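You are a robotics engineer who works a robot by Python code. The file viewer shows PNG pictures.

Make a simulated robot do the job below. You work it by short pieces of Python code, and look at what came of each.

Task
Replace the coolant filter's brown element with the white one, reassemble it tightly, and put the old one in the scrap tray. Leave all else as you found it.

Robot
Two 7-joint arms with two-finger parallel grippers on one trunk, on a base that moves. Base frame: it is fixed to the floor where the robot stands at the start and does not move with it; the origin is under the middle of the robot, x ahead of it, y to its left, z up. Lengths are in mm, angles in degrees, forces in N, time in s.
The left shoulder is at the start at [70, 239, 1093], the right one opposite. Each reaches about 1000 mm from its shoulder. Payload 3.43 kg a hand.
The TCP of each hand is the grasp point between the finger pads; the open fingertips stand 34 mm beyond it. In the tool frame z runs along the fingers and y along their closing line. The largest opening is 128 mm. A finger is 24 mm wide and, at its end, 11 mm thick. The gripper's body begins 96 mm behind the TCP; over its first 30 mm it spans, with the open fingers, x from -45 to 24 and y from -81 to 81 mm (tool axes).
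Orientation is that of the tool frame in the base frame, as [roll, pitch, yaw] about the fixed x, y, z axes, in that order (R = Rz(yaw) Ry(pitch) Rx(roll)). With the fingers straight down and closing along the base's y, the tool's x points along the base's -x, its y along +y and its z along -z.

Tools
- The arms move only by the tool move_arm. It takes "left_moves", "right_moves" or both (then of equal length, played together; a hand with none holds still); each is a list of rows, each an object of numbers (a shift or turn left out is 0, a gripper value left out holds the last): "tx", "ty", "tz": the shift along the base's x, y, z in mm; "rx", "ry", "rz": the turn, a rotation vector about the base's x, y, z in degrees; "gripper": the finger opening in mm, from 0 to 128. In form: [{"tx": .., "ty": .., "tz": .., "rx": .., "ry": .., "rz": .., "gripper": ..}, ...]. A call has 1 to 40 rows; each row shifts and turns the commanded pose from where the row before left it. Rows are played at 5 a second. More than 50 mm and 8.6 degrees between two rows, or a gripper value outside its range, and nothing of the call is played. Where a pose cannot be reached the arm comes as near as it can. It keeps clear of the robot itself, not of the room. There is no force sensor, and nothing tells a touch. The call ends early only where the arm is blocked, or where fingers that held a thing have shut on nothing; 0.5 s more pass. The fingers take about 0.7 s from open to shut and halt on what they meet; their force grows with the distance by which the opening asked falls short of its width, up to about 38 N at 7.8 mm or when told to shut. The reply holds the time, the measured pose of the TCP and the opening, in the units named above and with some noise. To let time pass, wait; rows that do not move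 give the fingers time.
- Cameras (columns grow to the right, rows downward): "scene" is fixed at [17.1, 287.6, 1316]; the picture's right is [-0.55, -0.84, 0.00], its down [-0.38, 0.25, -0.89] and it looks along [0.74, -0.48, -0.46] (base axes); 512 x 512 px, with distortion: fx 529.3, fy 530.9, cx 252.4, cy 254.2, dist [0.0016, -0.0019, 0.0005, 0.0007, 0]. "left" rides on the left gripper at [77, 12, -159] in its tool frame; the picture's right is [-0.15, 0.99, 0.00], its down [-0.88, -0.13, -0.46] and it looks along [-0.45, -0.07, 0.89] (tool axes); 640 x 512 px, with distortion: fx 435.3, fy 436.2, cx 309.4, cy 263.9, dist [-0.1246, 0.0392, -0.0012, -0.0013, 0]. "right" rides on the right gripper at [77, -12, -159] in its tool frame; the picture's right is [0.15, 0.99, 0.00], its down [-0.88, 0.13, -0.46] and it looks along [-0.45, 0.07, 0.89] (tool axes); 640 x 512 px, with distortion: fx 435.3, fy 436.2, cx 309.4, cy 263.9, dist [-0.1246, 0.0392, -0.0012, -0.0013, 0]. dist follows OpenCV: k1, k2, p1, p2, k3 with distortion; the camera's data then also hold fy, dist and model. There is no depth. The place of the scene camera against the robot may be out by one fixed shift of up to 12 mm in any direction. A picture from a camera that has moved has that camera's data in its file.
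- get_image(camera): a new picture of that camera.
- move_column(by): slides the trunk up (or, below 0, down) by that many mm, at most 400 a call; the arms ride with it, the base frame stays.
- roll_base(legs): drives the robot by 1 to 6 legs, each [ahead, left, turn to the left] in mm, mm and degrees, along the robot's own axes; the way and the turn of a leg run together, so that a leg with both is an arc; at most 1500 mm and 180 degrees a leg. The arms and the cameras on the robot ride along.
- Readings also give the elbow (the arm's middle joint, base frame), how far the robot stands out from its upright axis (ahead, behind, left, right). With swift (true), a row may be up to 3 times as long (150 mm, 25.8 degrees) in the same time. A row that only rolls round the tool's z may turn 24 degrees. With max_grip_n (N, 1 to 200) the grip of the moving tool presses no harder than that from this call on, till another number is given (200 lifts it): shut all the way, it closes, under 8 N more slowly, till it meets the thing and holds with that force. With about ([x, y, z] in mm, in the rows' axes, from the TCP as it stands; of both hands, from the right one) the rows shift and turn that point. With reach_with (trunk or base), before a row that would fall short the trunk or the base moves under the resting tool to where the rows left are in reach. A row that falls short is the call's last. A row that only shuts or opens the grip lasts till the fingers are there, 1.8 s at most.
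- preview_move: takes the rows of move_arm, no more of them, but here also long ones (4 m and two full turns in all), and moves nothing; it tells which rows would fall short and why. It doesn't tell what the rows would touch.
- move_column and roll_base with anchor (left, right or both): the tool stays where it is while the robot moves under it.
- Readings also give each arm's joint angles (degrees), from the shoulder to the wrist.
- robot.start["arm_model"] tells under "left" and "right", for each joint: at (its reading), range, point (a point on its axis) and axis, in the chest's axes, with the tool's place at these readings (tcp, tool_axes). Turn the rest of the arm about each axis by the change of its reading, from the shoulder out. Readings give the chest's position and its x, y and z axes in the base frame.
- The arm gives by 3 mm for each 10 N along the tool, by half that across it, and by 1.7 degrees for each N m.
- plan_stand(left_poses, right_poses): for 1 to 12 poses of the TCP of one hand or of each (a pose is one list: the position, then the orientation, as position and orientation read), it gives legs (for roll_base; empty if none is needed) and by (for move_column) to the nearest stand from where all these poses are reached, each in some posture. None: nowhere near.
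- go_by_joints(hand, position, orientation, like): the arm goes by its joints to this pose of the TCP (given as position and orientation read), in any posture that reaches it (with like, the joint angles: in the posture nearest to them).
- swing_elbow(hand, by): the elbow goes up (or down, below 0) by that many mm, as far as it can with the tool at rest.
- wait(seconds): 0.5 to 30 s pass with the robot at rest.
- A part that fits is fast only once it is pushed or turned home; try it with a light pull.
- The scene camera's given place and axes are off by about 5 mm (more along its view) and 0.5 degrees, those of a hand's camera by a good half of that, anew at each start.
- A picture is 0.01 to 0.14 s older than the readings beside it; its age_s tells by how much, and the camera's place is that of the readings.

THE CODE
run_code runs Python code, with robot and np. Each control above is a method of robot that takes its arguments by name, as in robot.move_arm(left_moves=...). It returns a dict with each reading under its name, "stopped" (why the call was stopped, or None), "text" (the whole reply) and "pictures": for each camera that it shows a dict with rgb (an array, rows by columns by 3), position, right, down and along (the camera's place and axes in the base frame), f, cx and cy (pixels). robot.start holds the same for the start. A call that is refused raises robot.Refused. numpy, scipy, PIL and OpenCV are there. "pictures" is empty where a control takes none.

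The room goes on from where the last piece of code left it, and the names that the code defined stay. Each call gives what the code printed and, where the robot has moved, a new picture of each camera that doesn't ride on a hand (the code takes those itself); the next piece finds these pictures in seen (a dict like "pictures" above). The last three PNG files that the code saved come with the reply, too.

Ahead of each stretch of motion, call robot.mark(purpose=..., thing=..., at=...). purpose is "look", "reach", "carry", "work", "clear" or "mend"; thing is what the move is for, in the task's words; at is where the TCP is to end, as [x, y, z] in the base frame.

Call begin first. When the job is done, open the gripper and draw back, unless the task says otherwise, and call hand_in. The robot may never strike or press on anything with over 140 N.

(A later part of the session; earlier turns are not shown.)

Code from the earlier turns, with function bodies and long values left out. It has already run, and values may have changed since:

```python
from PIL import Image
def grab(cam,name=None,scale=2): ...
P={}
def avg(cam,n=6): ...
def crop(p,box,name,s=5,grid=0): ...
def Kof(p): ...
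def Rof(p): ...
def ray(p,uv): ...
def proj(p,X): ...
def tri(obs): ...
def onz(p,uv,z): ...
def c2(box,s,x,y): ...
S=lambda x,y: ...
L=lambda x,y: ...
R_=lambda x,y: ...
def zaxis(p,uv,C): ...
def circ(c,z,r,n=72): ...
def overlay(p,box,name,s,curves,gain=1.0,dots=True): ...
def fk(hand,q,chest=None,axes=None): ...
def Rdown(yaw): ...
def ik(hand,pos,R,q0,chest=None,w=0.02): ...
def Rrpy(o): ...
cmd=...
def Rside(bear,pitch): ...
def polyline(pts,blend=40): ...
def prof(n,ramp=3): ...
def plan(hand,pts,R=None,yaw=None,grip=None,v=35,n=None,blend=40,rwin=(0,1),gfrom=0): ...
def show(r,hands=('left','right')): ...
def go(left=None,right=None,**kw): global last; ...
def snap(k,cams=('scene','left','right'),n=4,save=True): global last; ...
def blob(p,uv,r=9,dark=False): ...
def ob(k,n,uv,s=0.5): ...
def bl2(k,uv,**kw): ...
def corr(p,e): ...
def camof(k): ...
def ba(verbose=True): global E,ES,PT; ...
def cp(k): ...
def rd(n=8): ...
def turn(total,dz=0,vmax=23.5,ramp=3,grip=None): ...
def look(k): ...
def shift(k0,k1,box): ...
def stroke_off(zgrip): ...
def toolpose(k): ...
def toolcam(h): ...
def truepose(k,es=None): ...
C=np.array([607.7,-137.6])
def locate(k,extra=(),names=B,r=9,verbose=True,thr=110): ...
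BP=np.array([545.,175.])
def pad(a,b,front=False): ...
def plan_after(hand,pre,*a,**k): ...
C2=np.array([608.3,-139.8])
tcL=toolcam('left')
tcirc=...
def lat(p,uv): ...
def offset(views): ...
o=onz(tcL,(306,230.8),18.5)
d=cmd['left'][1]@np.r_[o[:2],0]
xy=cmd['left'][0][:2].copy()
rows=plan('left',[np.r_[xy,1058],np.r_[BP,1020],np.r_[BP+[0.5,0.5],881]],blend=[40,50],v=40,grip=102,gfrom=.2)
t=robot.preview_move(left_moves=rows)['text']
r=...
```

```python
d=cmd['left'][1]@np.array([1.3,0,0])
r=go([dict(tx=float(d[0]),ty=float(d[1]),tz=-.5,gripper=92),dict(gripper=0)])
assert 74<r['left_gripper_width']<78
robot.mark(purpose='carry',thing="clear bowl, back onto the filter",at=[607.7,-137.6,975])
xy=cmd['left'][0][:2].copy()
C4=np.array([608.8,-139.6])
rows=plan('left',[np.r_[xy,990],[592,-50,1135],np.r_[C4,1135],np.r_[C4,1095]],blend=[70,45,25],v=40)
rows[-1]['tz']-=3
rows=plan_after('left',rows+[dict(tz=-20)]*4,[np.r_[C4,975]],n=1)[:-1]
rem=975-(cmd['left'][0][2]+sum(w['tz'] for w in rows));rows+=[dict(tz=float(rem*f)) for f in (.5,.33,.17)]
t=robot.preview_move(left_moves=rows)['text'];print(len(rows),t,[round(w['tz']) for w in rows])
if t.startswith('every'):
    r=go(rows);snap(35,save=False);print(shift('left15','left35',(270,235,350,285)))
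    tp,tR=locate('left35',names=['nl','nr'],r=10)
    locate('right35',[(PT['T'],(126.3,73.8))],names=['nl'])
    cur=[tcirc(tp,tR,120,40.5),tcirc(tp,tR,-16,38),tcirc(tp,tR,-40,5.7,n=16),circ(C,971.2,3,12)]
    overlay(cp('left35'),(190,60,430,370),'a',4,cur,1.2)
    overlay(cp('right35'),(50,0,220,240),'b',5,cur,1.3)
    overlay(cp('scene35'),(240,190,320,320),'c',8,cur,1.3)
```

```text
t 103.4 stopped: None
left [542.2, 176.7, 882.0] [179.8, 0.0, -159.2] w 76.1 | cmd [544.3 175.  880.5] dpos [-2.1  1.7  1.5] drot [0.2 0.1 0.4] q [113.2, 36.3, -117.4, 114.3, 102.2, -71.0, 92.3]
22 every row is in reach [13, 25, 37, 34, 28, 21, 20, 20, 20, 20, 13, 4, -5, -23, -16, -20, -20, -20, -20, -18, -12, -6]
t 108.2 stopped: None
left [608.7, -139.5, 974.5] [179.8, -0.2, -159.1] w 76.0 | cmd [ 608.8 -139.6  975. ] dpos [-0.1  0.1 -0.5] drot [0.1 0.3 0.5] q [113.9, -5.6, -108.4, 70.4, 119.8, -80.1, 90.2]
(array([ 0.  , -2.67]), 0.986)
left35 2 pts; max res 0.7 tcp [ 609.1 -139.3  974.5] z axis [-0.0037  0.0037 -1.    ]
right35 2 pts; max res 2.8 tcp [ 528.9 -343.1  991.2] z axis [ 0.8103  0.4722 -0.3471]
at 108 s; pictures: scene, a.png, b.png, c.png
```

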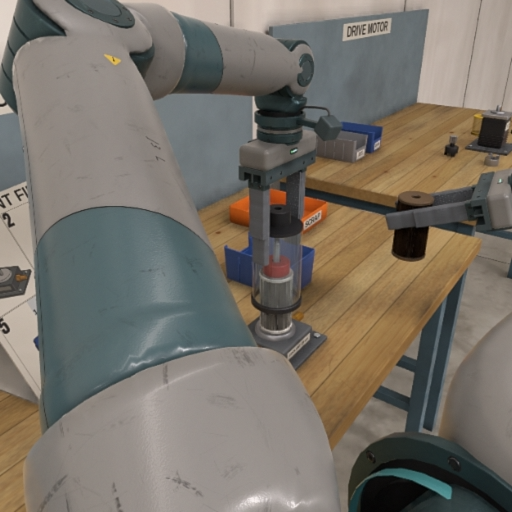

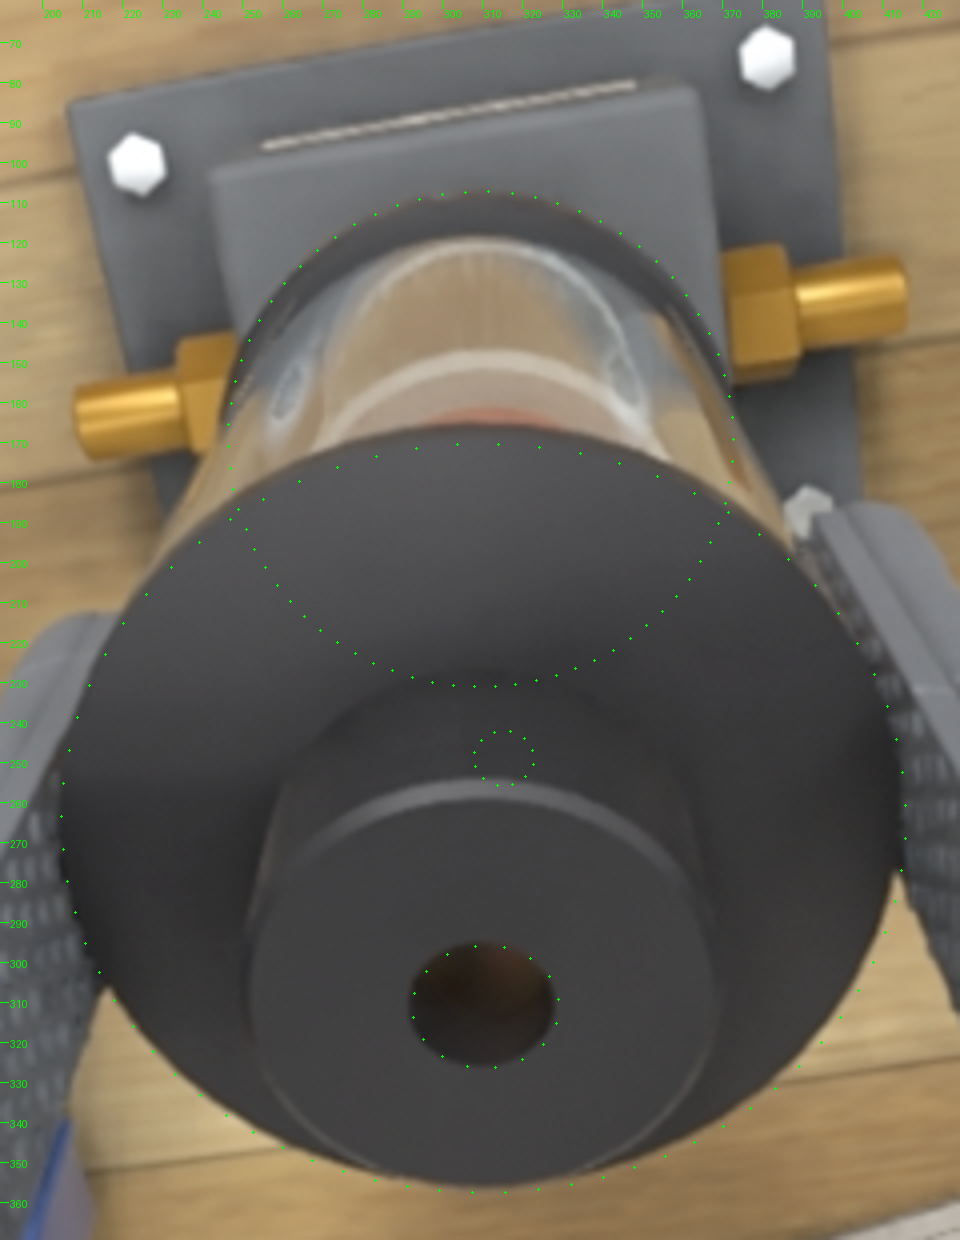

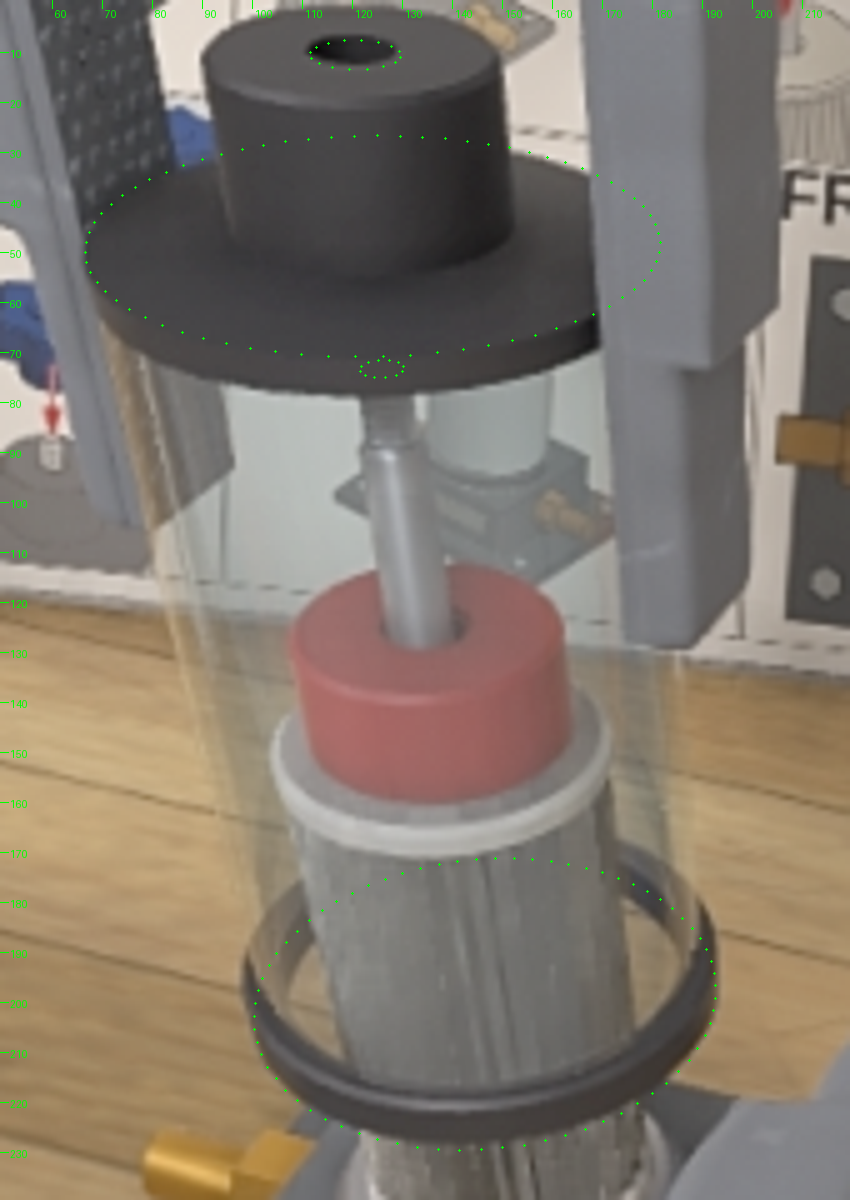

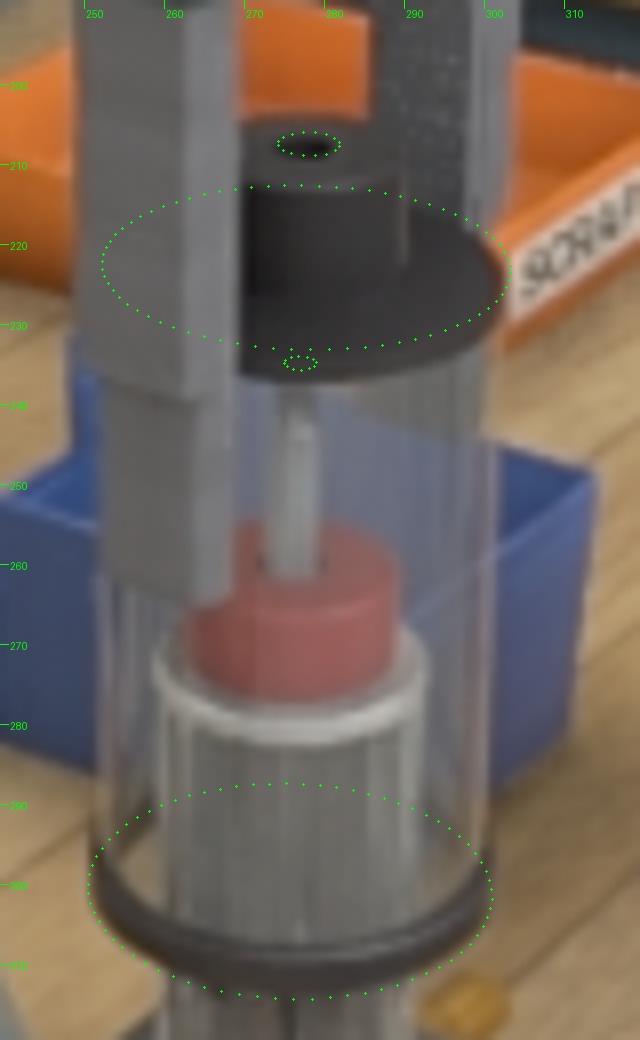

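```python
robot.mark(purpose='carry',thing="clear bowl, onto its seat",at=[607.7,-137.6,921])
r=go([dict(tx=-1.4,ty=1.8,tz=-3),dict(tz=-5),dict(tz=-6),dict(tz=-6),dict(tz=-6),dict(tz=-7)])
if not r['stopped'] and abs(r['left_position'][2]-cmd['left'][0][2])<3:
    snap(36,cams=('left',),save=False,n=2);sh=shift('left35','left36',(270,235,350,285));print(sh)
    locate('left36',names=['nl','nr'],r=11)
    if np.abs(sh[0]).max()<2.5:
        r=go([dict(tz=-8),dict(tz=-7),dict(tz=-5),dict(tz=-4.5)])
snap(37,save=False);locate('left37',names=['nl','nr'],r=11);print(shift('left35','left37',(270,235,350,285)))
overlay(cp('left37'),(190,60,430,370),'a',3,[],1.2)
overlay(cp('right37'),(50,30,240,300),'b',4,[],1.3)
def side(keys,box,name,s,gain=1.3):
    ims=[]
    for k in keys: overlay(P[k],box,'tmp',s,[],gain);ims.append(np.array(Image.open('tmp.png')))
    import os;os.remove('tmp.png');Image.fromarray(np.hstack(ims)).save(name+'.png')
side(['scene15','scene37'],(240,225,320,355),'c',7)
```

```text
t 109.9 stopped: None
left [606.8, -137.2, 941.4] [179.7, -0.1, -159.3] w 76.0 | cmd [ 607.4 -137.8  942. ] dpos [-0.6  0.6 -0.6] drot [0.2 0.2 0.3] q [112.1, -5.5, -110.4, 72.6, 118.4, -76.8, 91.4]
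(array([0., 0.]), 0.996)
left36 2 pts; max res 0.6 tcp [ 607.2 -137.8  941.5] z axis [-0.003   0.0031 -1.    ]
t 111.0 stopped: None
left [607.6, -136.9, 921.3] [179.9, -0.1, -159.2] w 76.0 | cmd [ 607.4 -137.8  917.5] dpos [0.2 0.9 3.8] drot [0.1 0.1 0.4] q [110.3, -5.4, -111.0, 73.1, 116.8, -75.4, 92.1]
left37 2 pts; max res 0.7 tcp [ 607.4 -136.7  920.9] z axis [-0.0015  0.0023 -1.    ]
(array([0., 0.]), 0.989)
at 111 s; pictures: scene, a.png, b.png, c.png
```

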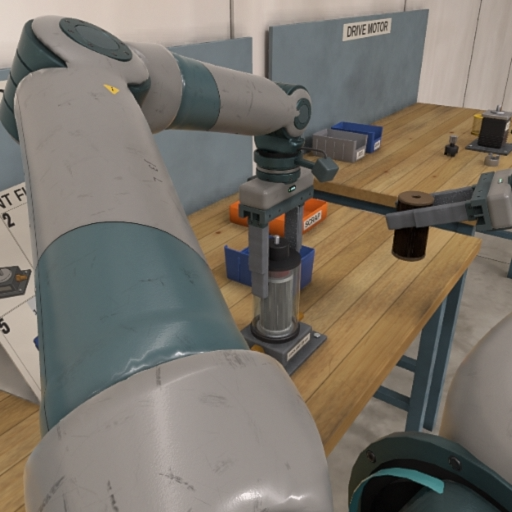

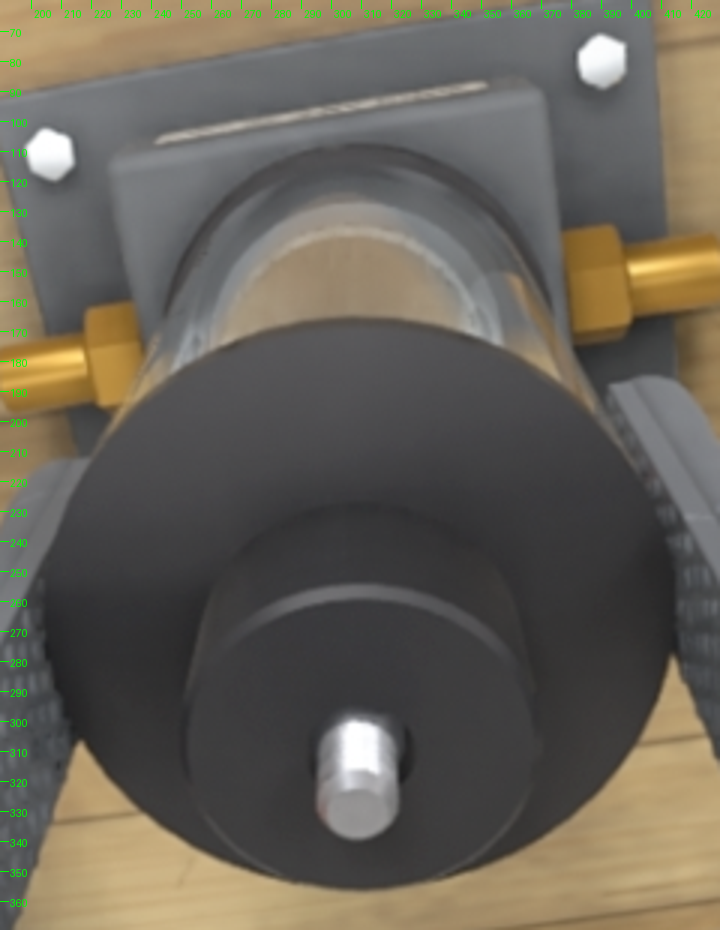

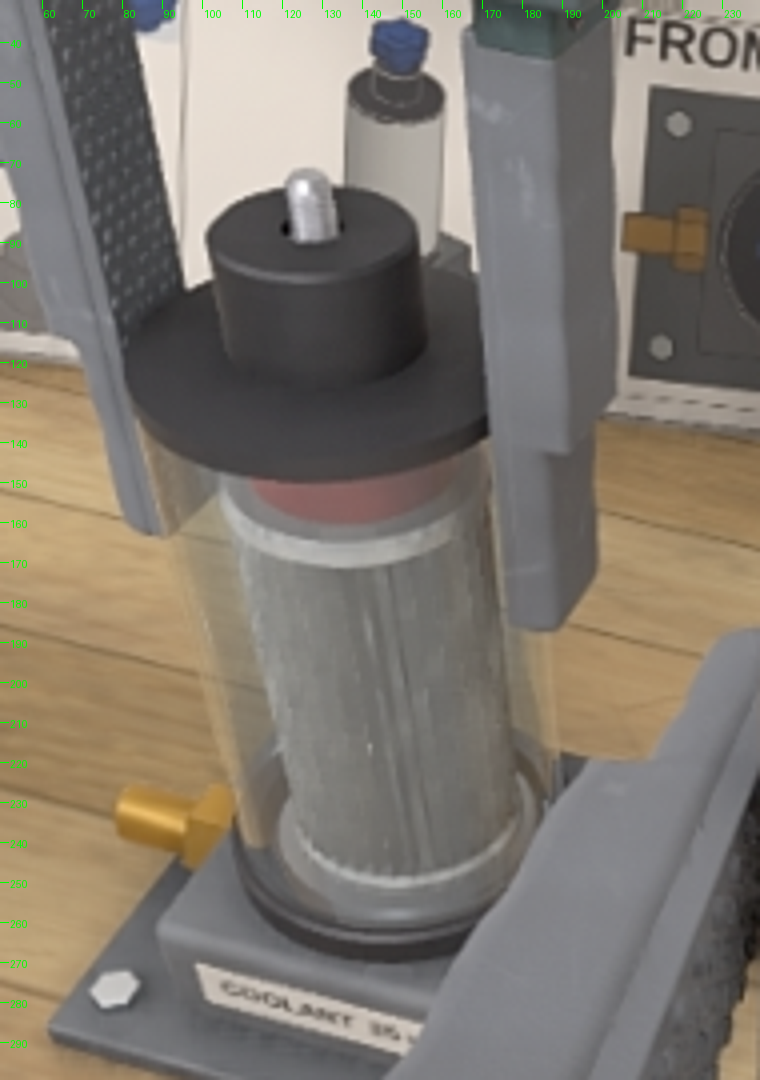

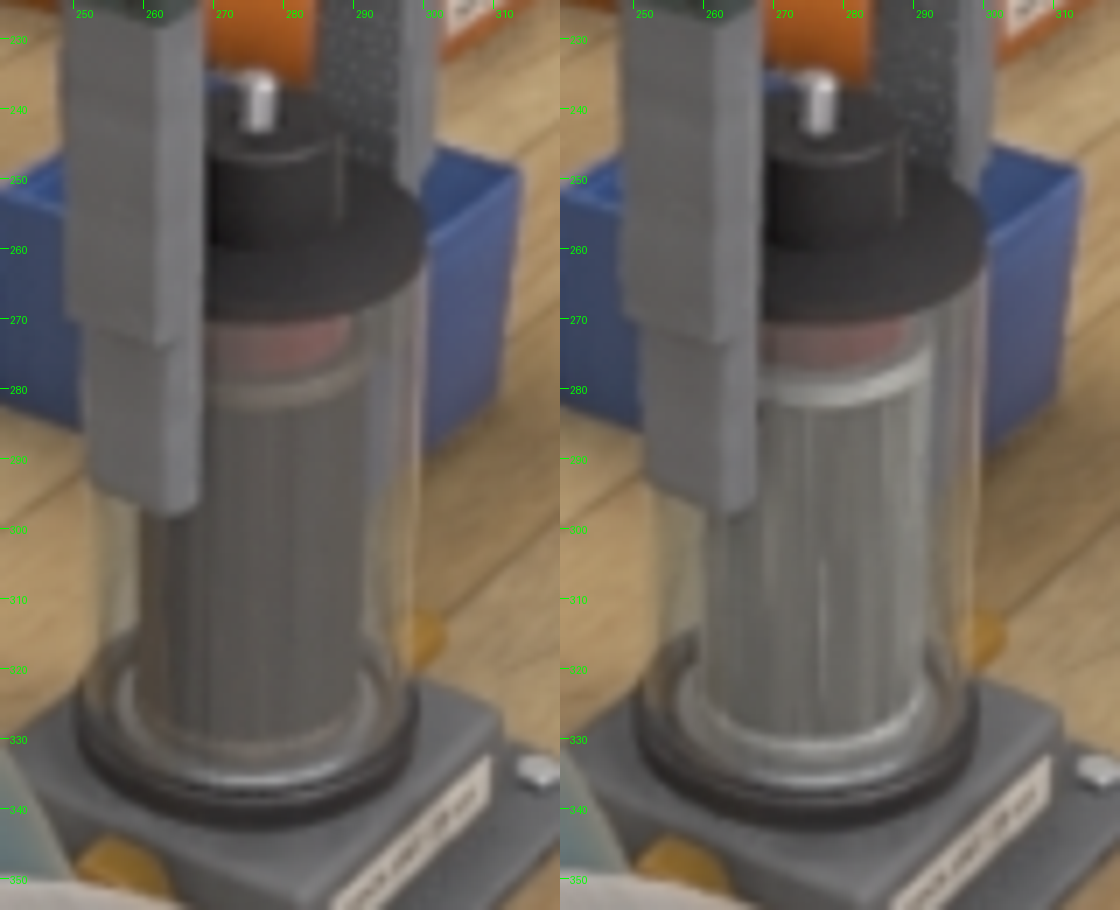

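```python
robot.mark(purpose='clear',thing="clear bowl",at=[607.7,-137.6,921])
r=go([dict(ty=-.6,tz=2.5),dict(gripper=100)])
robot.mark(purpose='reach',thing="blue knob",at=[481,-26,801])
xy=cmd['left'][0][:2].copy();K2=np.array([480.5,-28.3])
rows=plan('left',[np.r_[xy,1060],[490,-36,1035],np.r_[K2,900],np.r_[K2,801.5]],blend=[35,65,40],v=40,grip=64,gfrom=.55)
t=robot.preview_move(left_moves=rows)['text'];print(len(rows),t)
if t.startswith('every'):
    r=go(rows);snap(38);print(shift('left11','left38',(265,175,350,290)))
    overlay(P['left38'],(180,120,440,350),'left',4,[],1.3)
```

```text
t 111.8 stopped: None
left [608.4, -137.5, 919.0] [179.8, -0.1, -159.2] w 100.1 | cmd [ 607.4 -138.4  920. ] dpos [ 1.   0.9 -1. ] drot [0.2 0.2 0.4] q [110.2, -5.6, -111.0, 72.7, 116.8, -75.6, 91.9]
15 every row is in reach
t 115.4 stopped: None
left [479.1, -28.3, 801.2] [179.7, 0.0, -159.3] w 64.3 | cmd [480.5 -28.3 801.5] dpos [-1.4  0.  -0.3] drot [0.3 0.1 0.3] q [109.5, 6.4, -121.4, 111.7, 99.5, -56.9, 117.7]
(array([4.33, 3.5 ]), 0.905)
at 115 s; pictures: scene, scene.png, right.png, left.png
```

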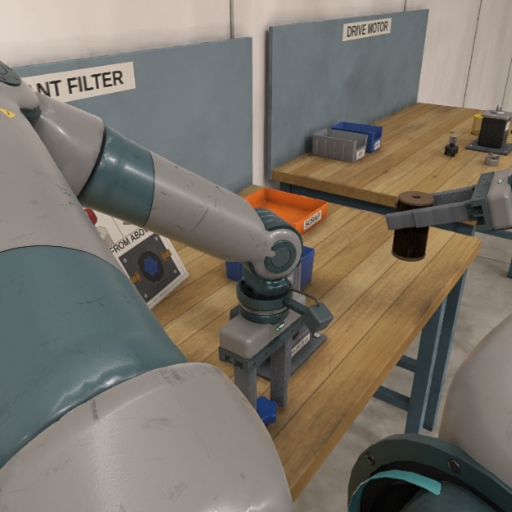

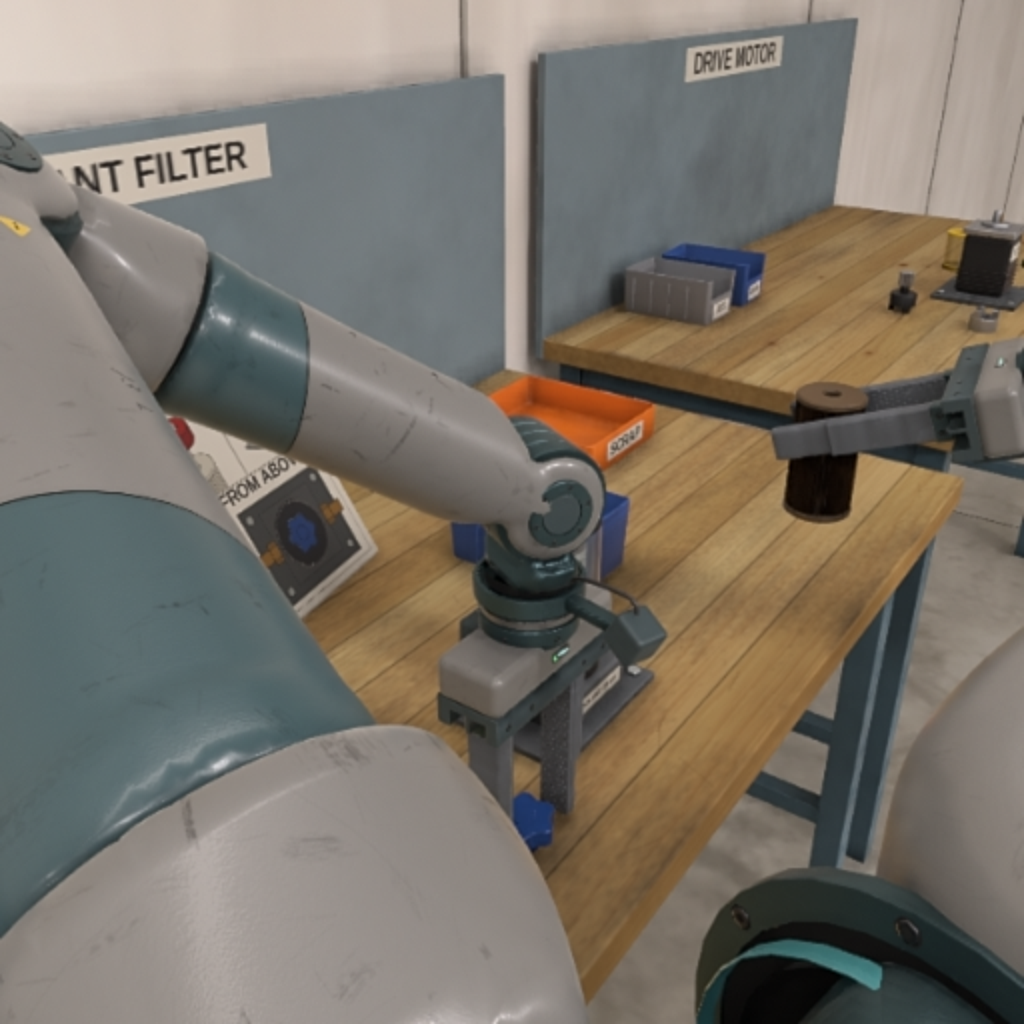

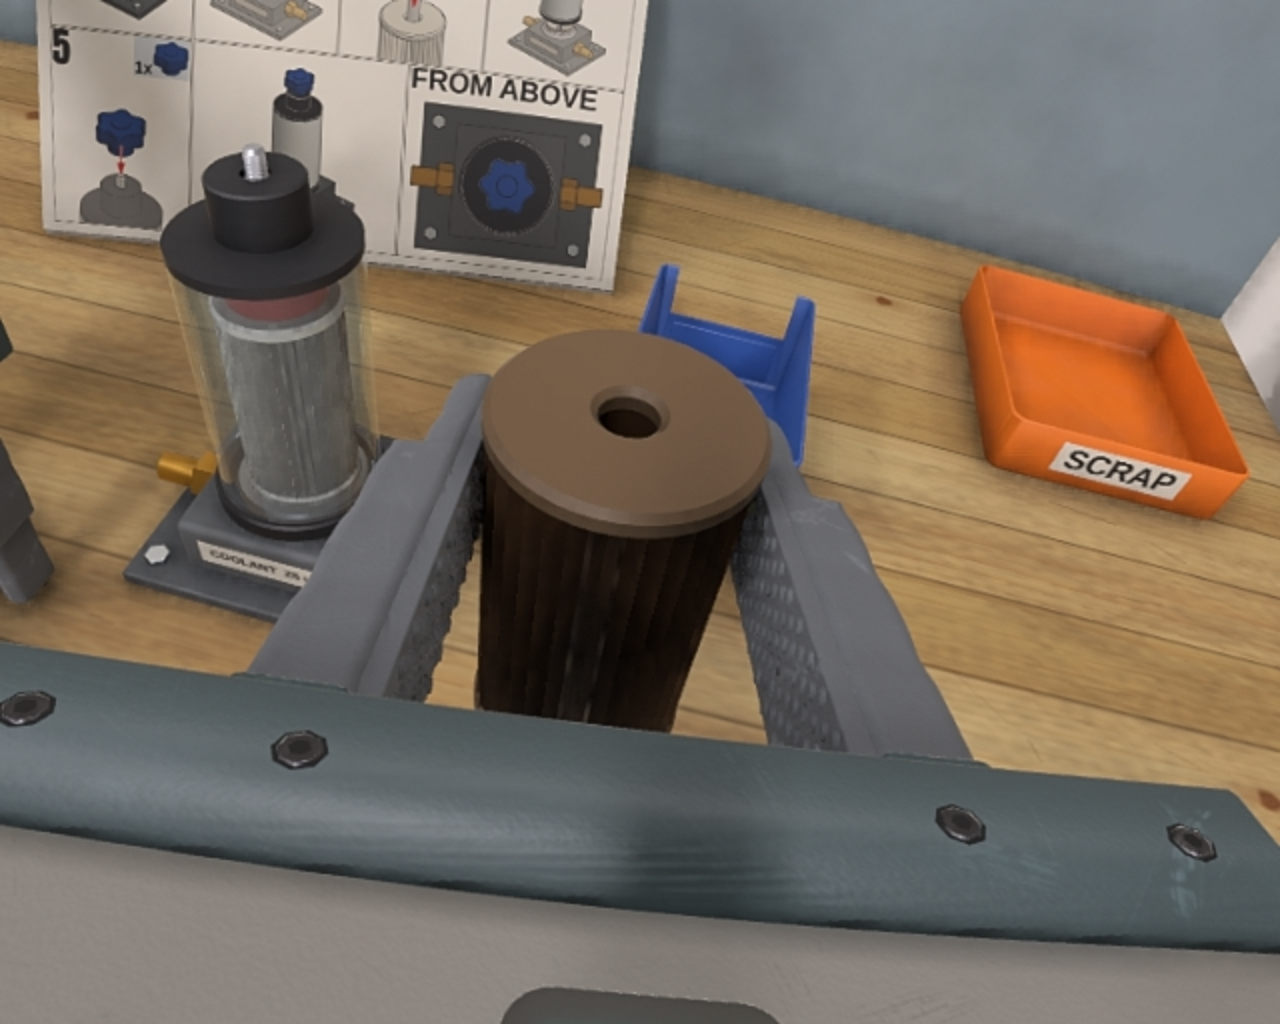

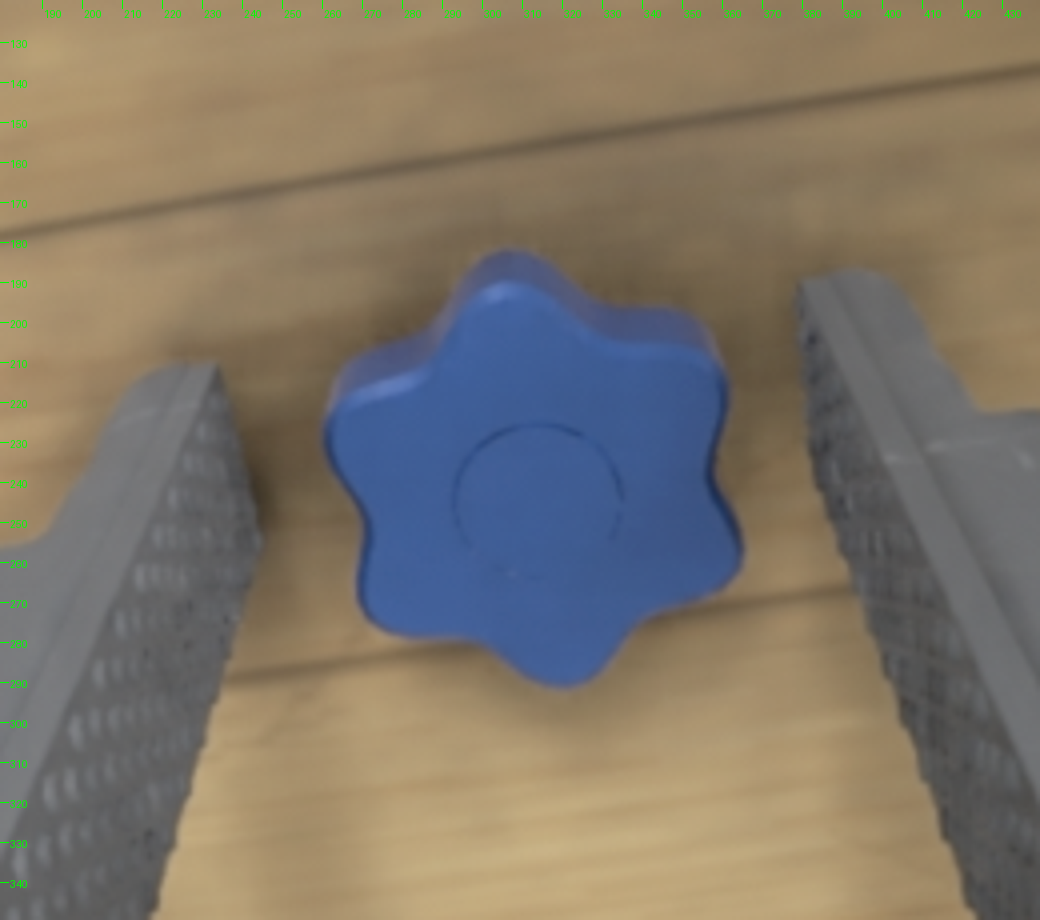

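```python
o=onz(tcL,(314,244.5),15.3);print(o);d=cmd['left'][1]@np.r_[o[:2]+[0,.3],0]
r=go([dict(tx=float(d[0]),ty=float(d[1]),tz=-.7,gripper=56),dict(gripper=0)])
assert 39<r['left_gripper_width']<42
snap(39,cams=('left',),save=False,n=2);sh=shift('left9','left39',(270,175,345,290));print(sh)
robot.mark(purpose='carry',thing="blue knob",at=[607.7,-137.6,1021])
xy=cmd['left'][0][:2].copy();C5=np.array([607.3,-139.0])
rows=plan('left',[np.r_[xy,980],[550,-88,1050],np.r_[C5,1050],np.r_[C5,1021]],yaw=60,blend=[70,35,22],v=38,rwin=(.3,1))
t=robot.preview_move(left_moves=rows)['text'];print(len(rows),t)
if t.startswith('every') and np.abs(sh[0]).max()<5:
    r=go(rows);snap(40,save=False)
    tp,tR=locate('left40',names=['nl','nr','fr'])
    locate('right40',[(PT['T'],(126.3,73.8))],names=['nl'])
    cur=[tcirc(tp,tR,40,11.5),tcirc(tp,tR,15,9),circ(C,971.2,3,12)]
    overlay(cp('left40'),(200,20,420,310),'a',4,cur,1.2)
    overlay(cp('right40'),(70,0,180,120),'b',9,cur,1.3)
    overlay(cp('scene40'),(240,170,320,270),'c',10,cur,1.3)
```

```text
[-2.67531947  1.18130563 15.3       ]
t 116.5 stopped: None
left [481.0, -26.0, 801.8] [179.7, 0.1, -159.3] w 40.4 | cmd [482.5 -26.  800.8] dpos [-1.5 -0.   1. ] drot [0.3 0.  0.3] q [109.5, 6.6, -121.4, 111.7, 99.3, -56.9, 117.6]
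(array([0.33, 4.17]), 0.739)
13 every row is in reach
t 119.6 stopped: None
left [607.2, -138.5, 1021.5] [179.8, 0.1, -99.4] w 40.4 | cmd [ 607.3 -139.  1021. ] dpos [-0.1  0.5  0.5] drot [0.1 0.2 0.2] q [122.7, -8.1, -116.5, 67.6, 132.7, -78.0, 143.8]
left40 3 pts; max res 1.0 tcp [ 607.4 -139.4 1020.8] z axis [-0.0036  0.0023 -1.    ]
right40 2 pts; max res 2.0 tcp [ 529.3 -343.   991.1] z axis [ 0.8092  0.4736 -0.3478]
at 120 s; pictures: scene, a.png, b.png, c.png
```

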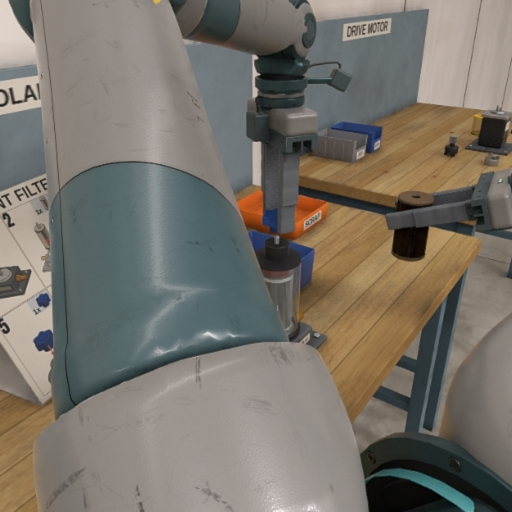

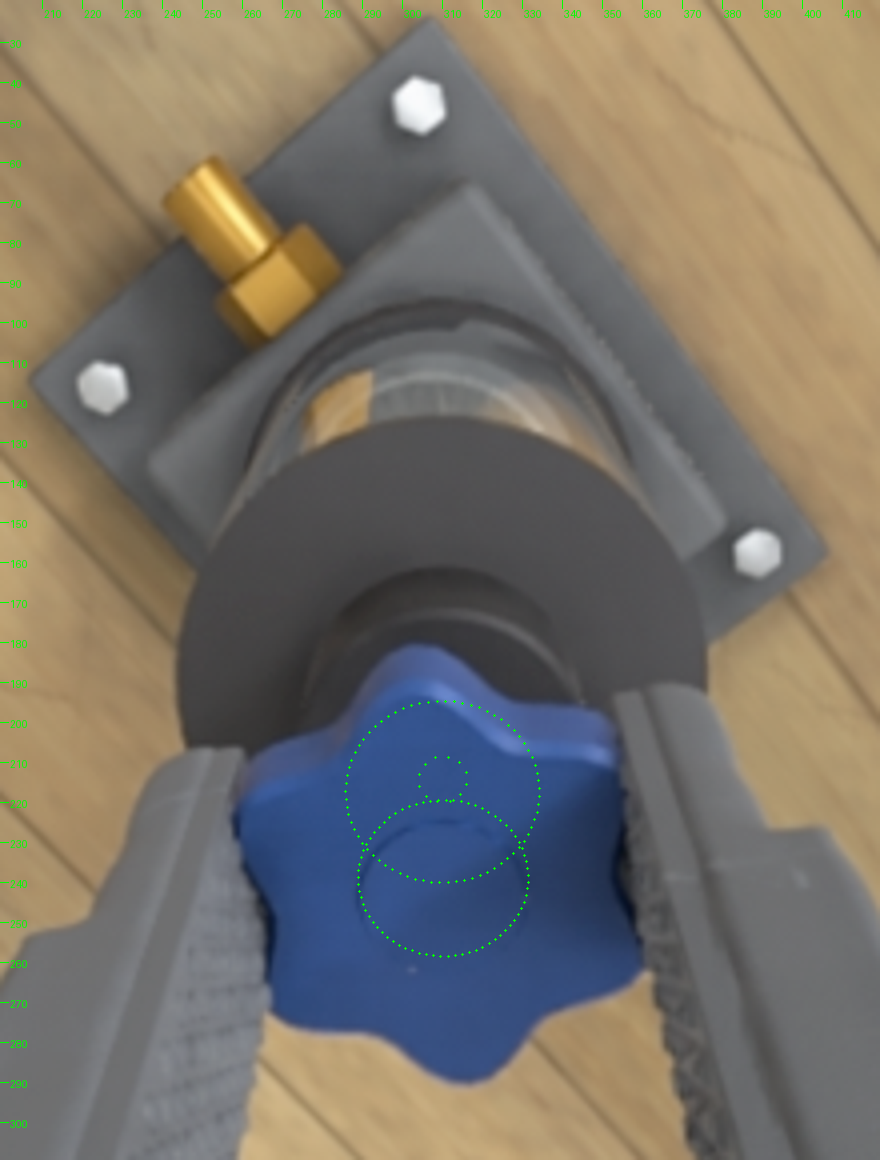

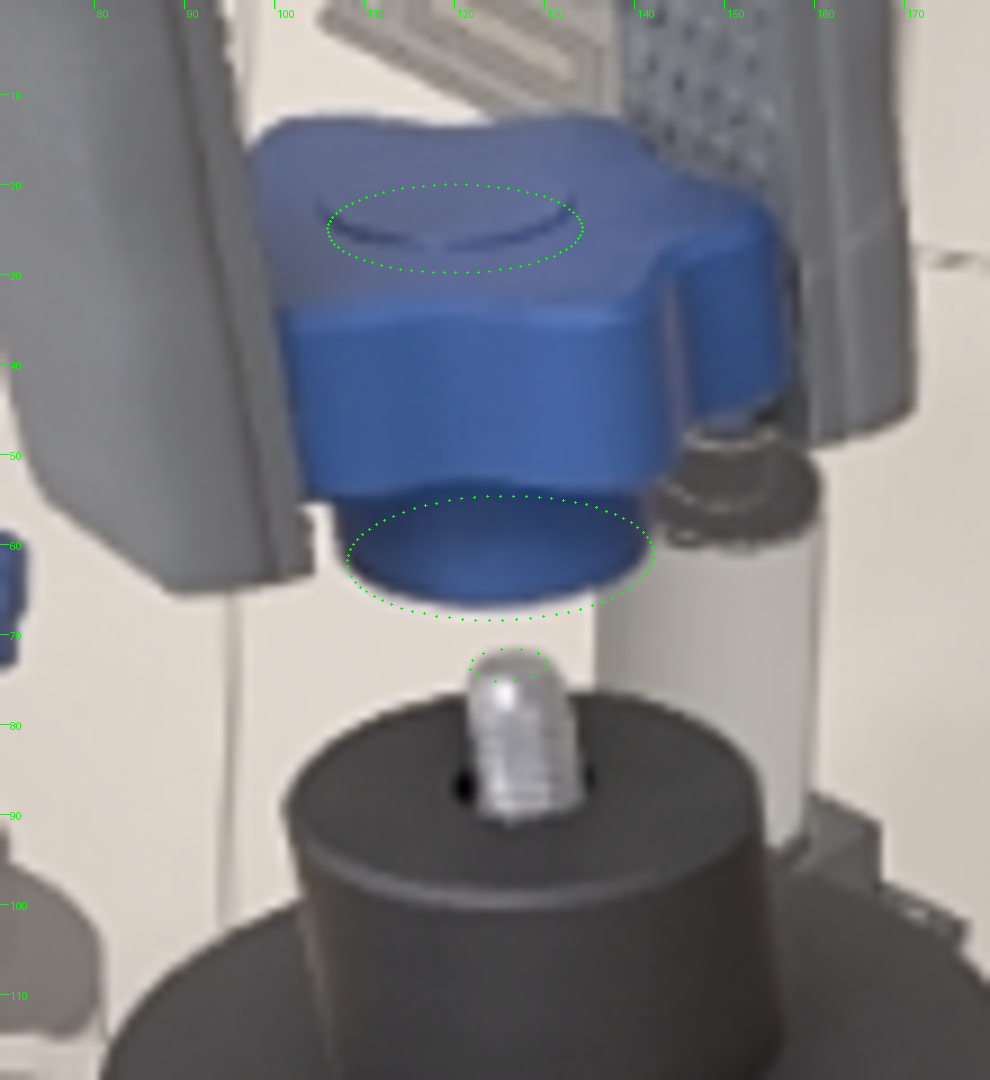

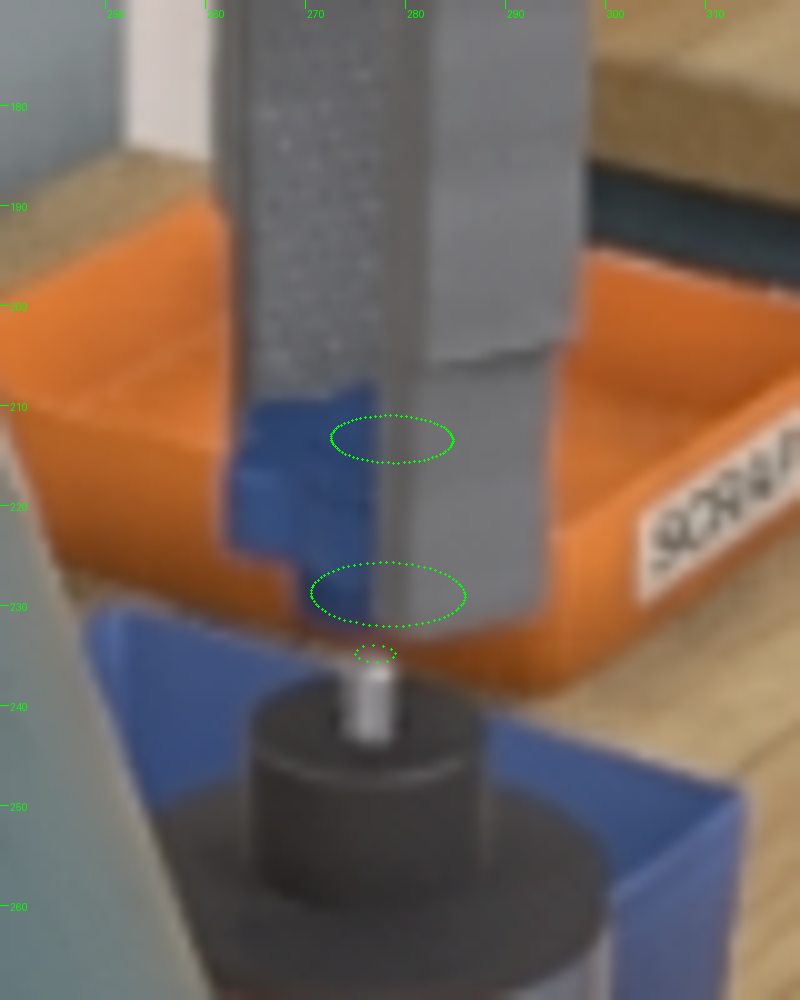

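```python
X,res=tri([(cp('left40'),c2((200,20),4,443,893)),(cp('right40'),c2((70,0),9,448,203))]);print(X,res,'in tool',(tR.T@(X-tp)).round(1))
print('right lat',[lat(cp('right40'),c2((70,0),9,*q)).round(2) for q in [(334,525),(645,520),(467,690),(566,685)]])
print('scene lat',[lat(cp('scene40'),c2((240,170),10,*q)).round(2) for q in [(294,585),(222,510),(345,700),(395,700)]])
for xy in [(428,683),(612,755),(640,965),(466,1082),(272,1012),(238,815)]:
    print(onz(tcL,c2((200,20),4,*xy),14.5).round(1))
side(['left9','left40'],(240,160,380,300),'a',4)
```

```text
[ 607.6 -138.6 1007.3] [array([0.1, 0. ]), array([0.1, 0. ])] in tool [-0.8 -0.1 13.5]
right lat [np.float64(11.35), np.float64(-11.86), np.float64(3.47), np.float64(-4.19)]
scene lat [np.float64(12.43), np.float64(23.3), np.float64(4.43), np.float64(-3.12)]
[21.7  1.6 14.5]
[11.5 19.1 14.5]
[-12.8  19.7  14.5]
[-24.6  -1.   14.5]
[-12.7 -20.8  14.5]
[ 10.6 -20.   14.5]
at 120 s; pictures: a.png
```

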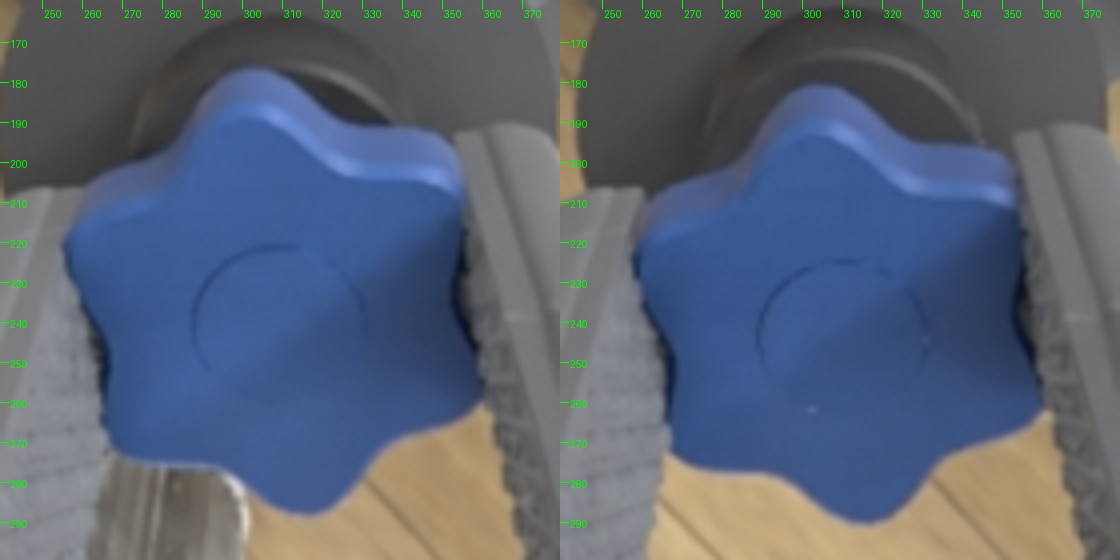

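```python
robot.mark(purpose='carry',thing="blue knob, onto the rod's thread",at=[607.7,-138.6,1004])
r=go([dict(ty=.3,tz=-5),dict(tz=-5),dict(tz=-4),dict(tz=-3),dict(tz=-2)])
def look2(k,names=('nl','nr','fr','fl')):
    snap(k,save=False)
    tp,tR=locate('left%d'%k,names=names)
    overlay(cp('left%d'%k),(180,120,440,350),'a',3,[],1.2)
    overlay(cp('right%d'%k),(70,0,190,130),'b',7,[],1.3)
    return tp,tR
tp,tR=look2(41,['nl','nr','fr']);print(shift('left40','left41',(270,175,345,290)))
```

```text
t 120.8 stopped: None
left [606.9, -139.2, 1007.2] [179.9, 0.0, -99.4] w 40.4 | cmd [ 607.3 -138.7 1002. ] dpos [-0.4 -0.5  5.2] drot [0.  0.1 0.2] q [121.5, -7.8, -116.8, 68.7, 131.6, -76.6, 144.5]
left41 3 pts; max res 0.6 tcp [ 607.7 -139.5 1006.3] z axis [-0.0025  0.0006 -1.    ]
(array([0., 0.]), 0.985)
at 121 s; pictures: scene, a.png, b.png
```

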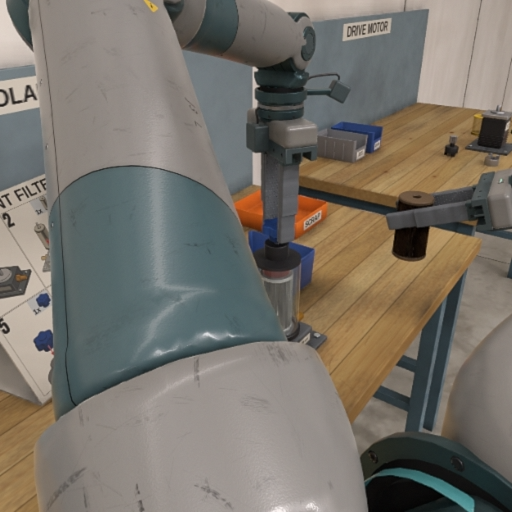

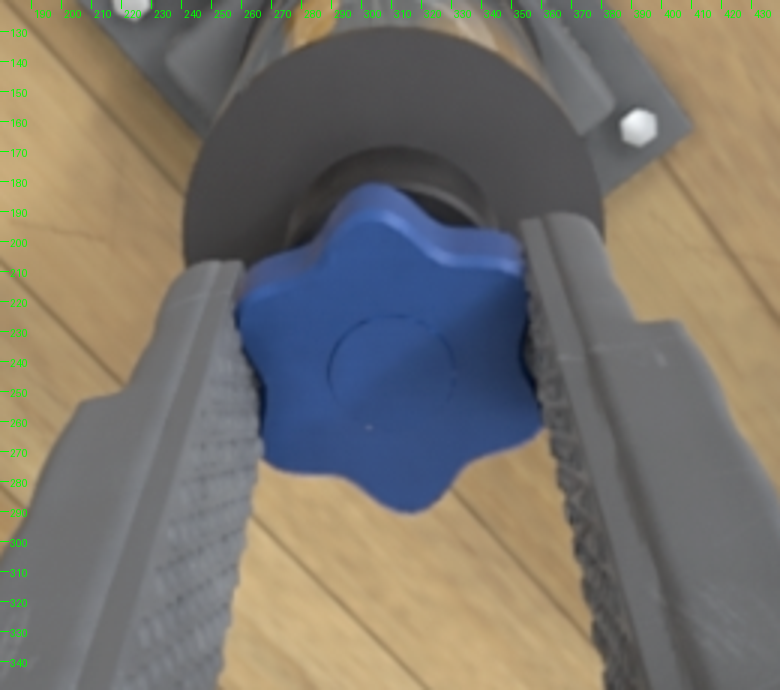

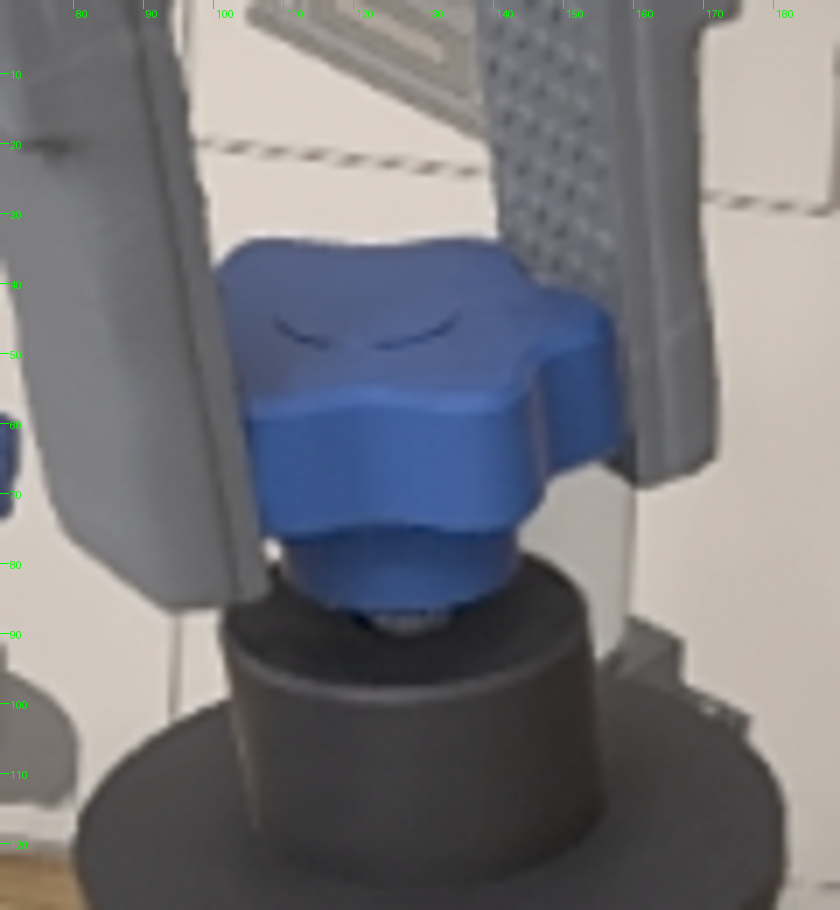

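```python
robot.mark(purpose='work',thing="screw the blue knob down",at=[607.7,-137.8,1005])
rows=turn(-300,0,vmax=18,ramp=4)
print(robot.preview_move(left_moves=rows)['text'])
r=go(rows,about=[0.3,1.1,0])
tp0,_=look2(42)
if not r['stopped']:
    r=go([dict(tz=3),dict(tz=3.5),dict(tx=0)])
    tp1,_=look2(43)
    print(shift('right42','right43',(105,40,150,85)),shift('right42','right43',(200,40,300,130)))
side(['right41','right42','right43'],(85,20,175,115),'c',5)
```

```text
every row is in reach
t 125.3 stopped: None
left [608.6, -138.3, 1004.4] [-180.0, -0.1, -39.2] w 40.4 | cmd [ 607.3 -138.7 1002. ] dpos [1.3 0.4 2.4] drot [-0.1 -0.1  0.4] q [103.4, -4.1, -86.1, 68.8, 101.3, -97.2, -145.2]
left42 3 pts; max res 5.0 tcp [ 608.7 -138.7 1003.6] z axis [ 0.0017 -0.0022 -1.    ]
t 126.0 stopped: None
left [608.7, -138.3, 1004.5] [180.0, -0.1, -39.3] w 40.4 | cmd [ 607.3 -138.7 1008.5] dpos [ 1.4  0.4 -4. ] drot [-0.1 -0.1  0.3] q [103.4, -4.0, -85.9, 68.9, 101.3, -97.3, -145.2]
left43 3 pts; max res 4.1 tcp [ 608.7 -138.7 1004.1] z axis [ 0.0003 -0.0021 -1.    ]
(array([-1.  , -0.67]), 0.987) (array([-0.17, -0.5 ]), 0.992)
at 126 s; pictures: scene, a.png, b.png, c.png
```

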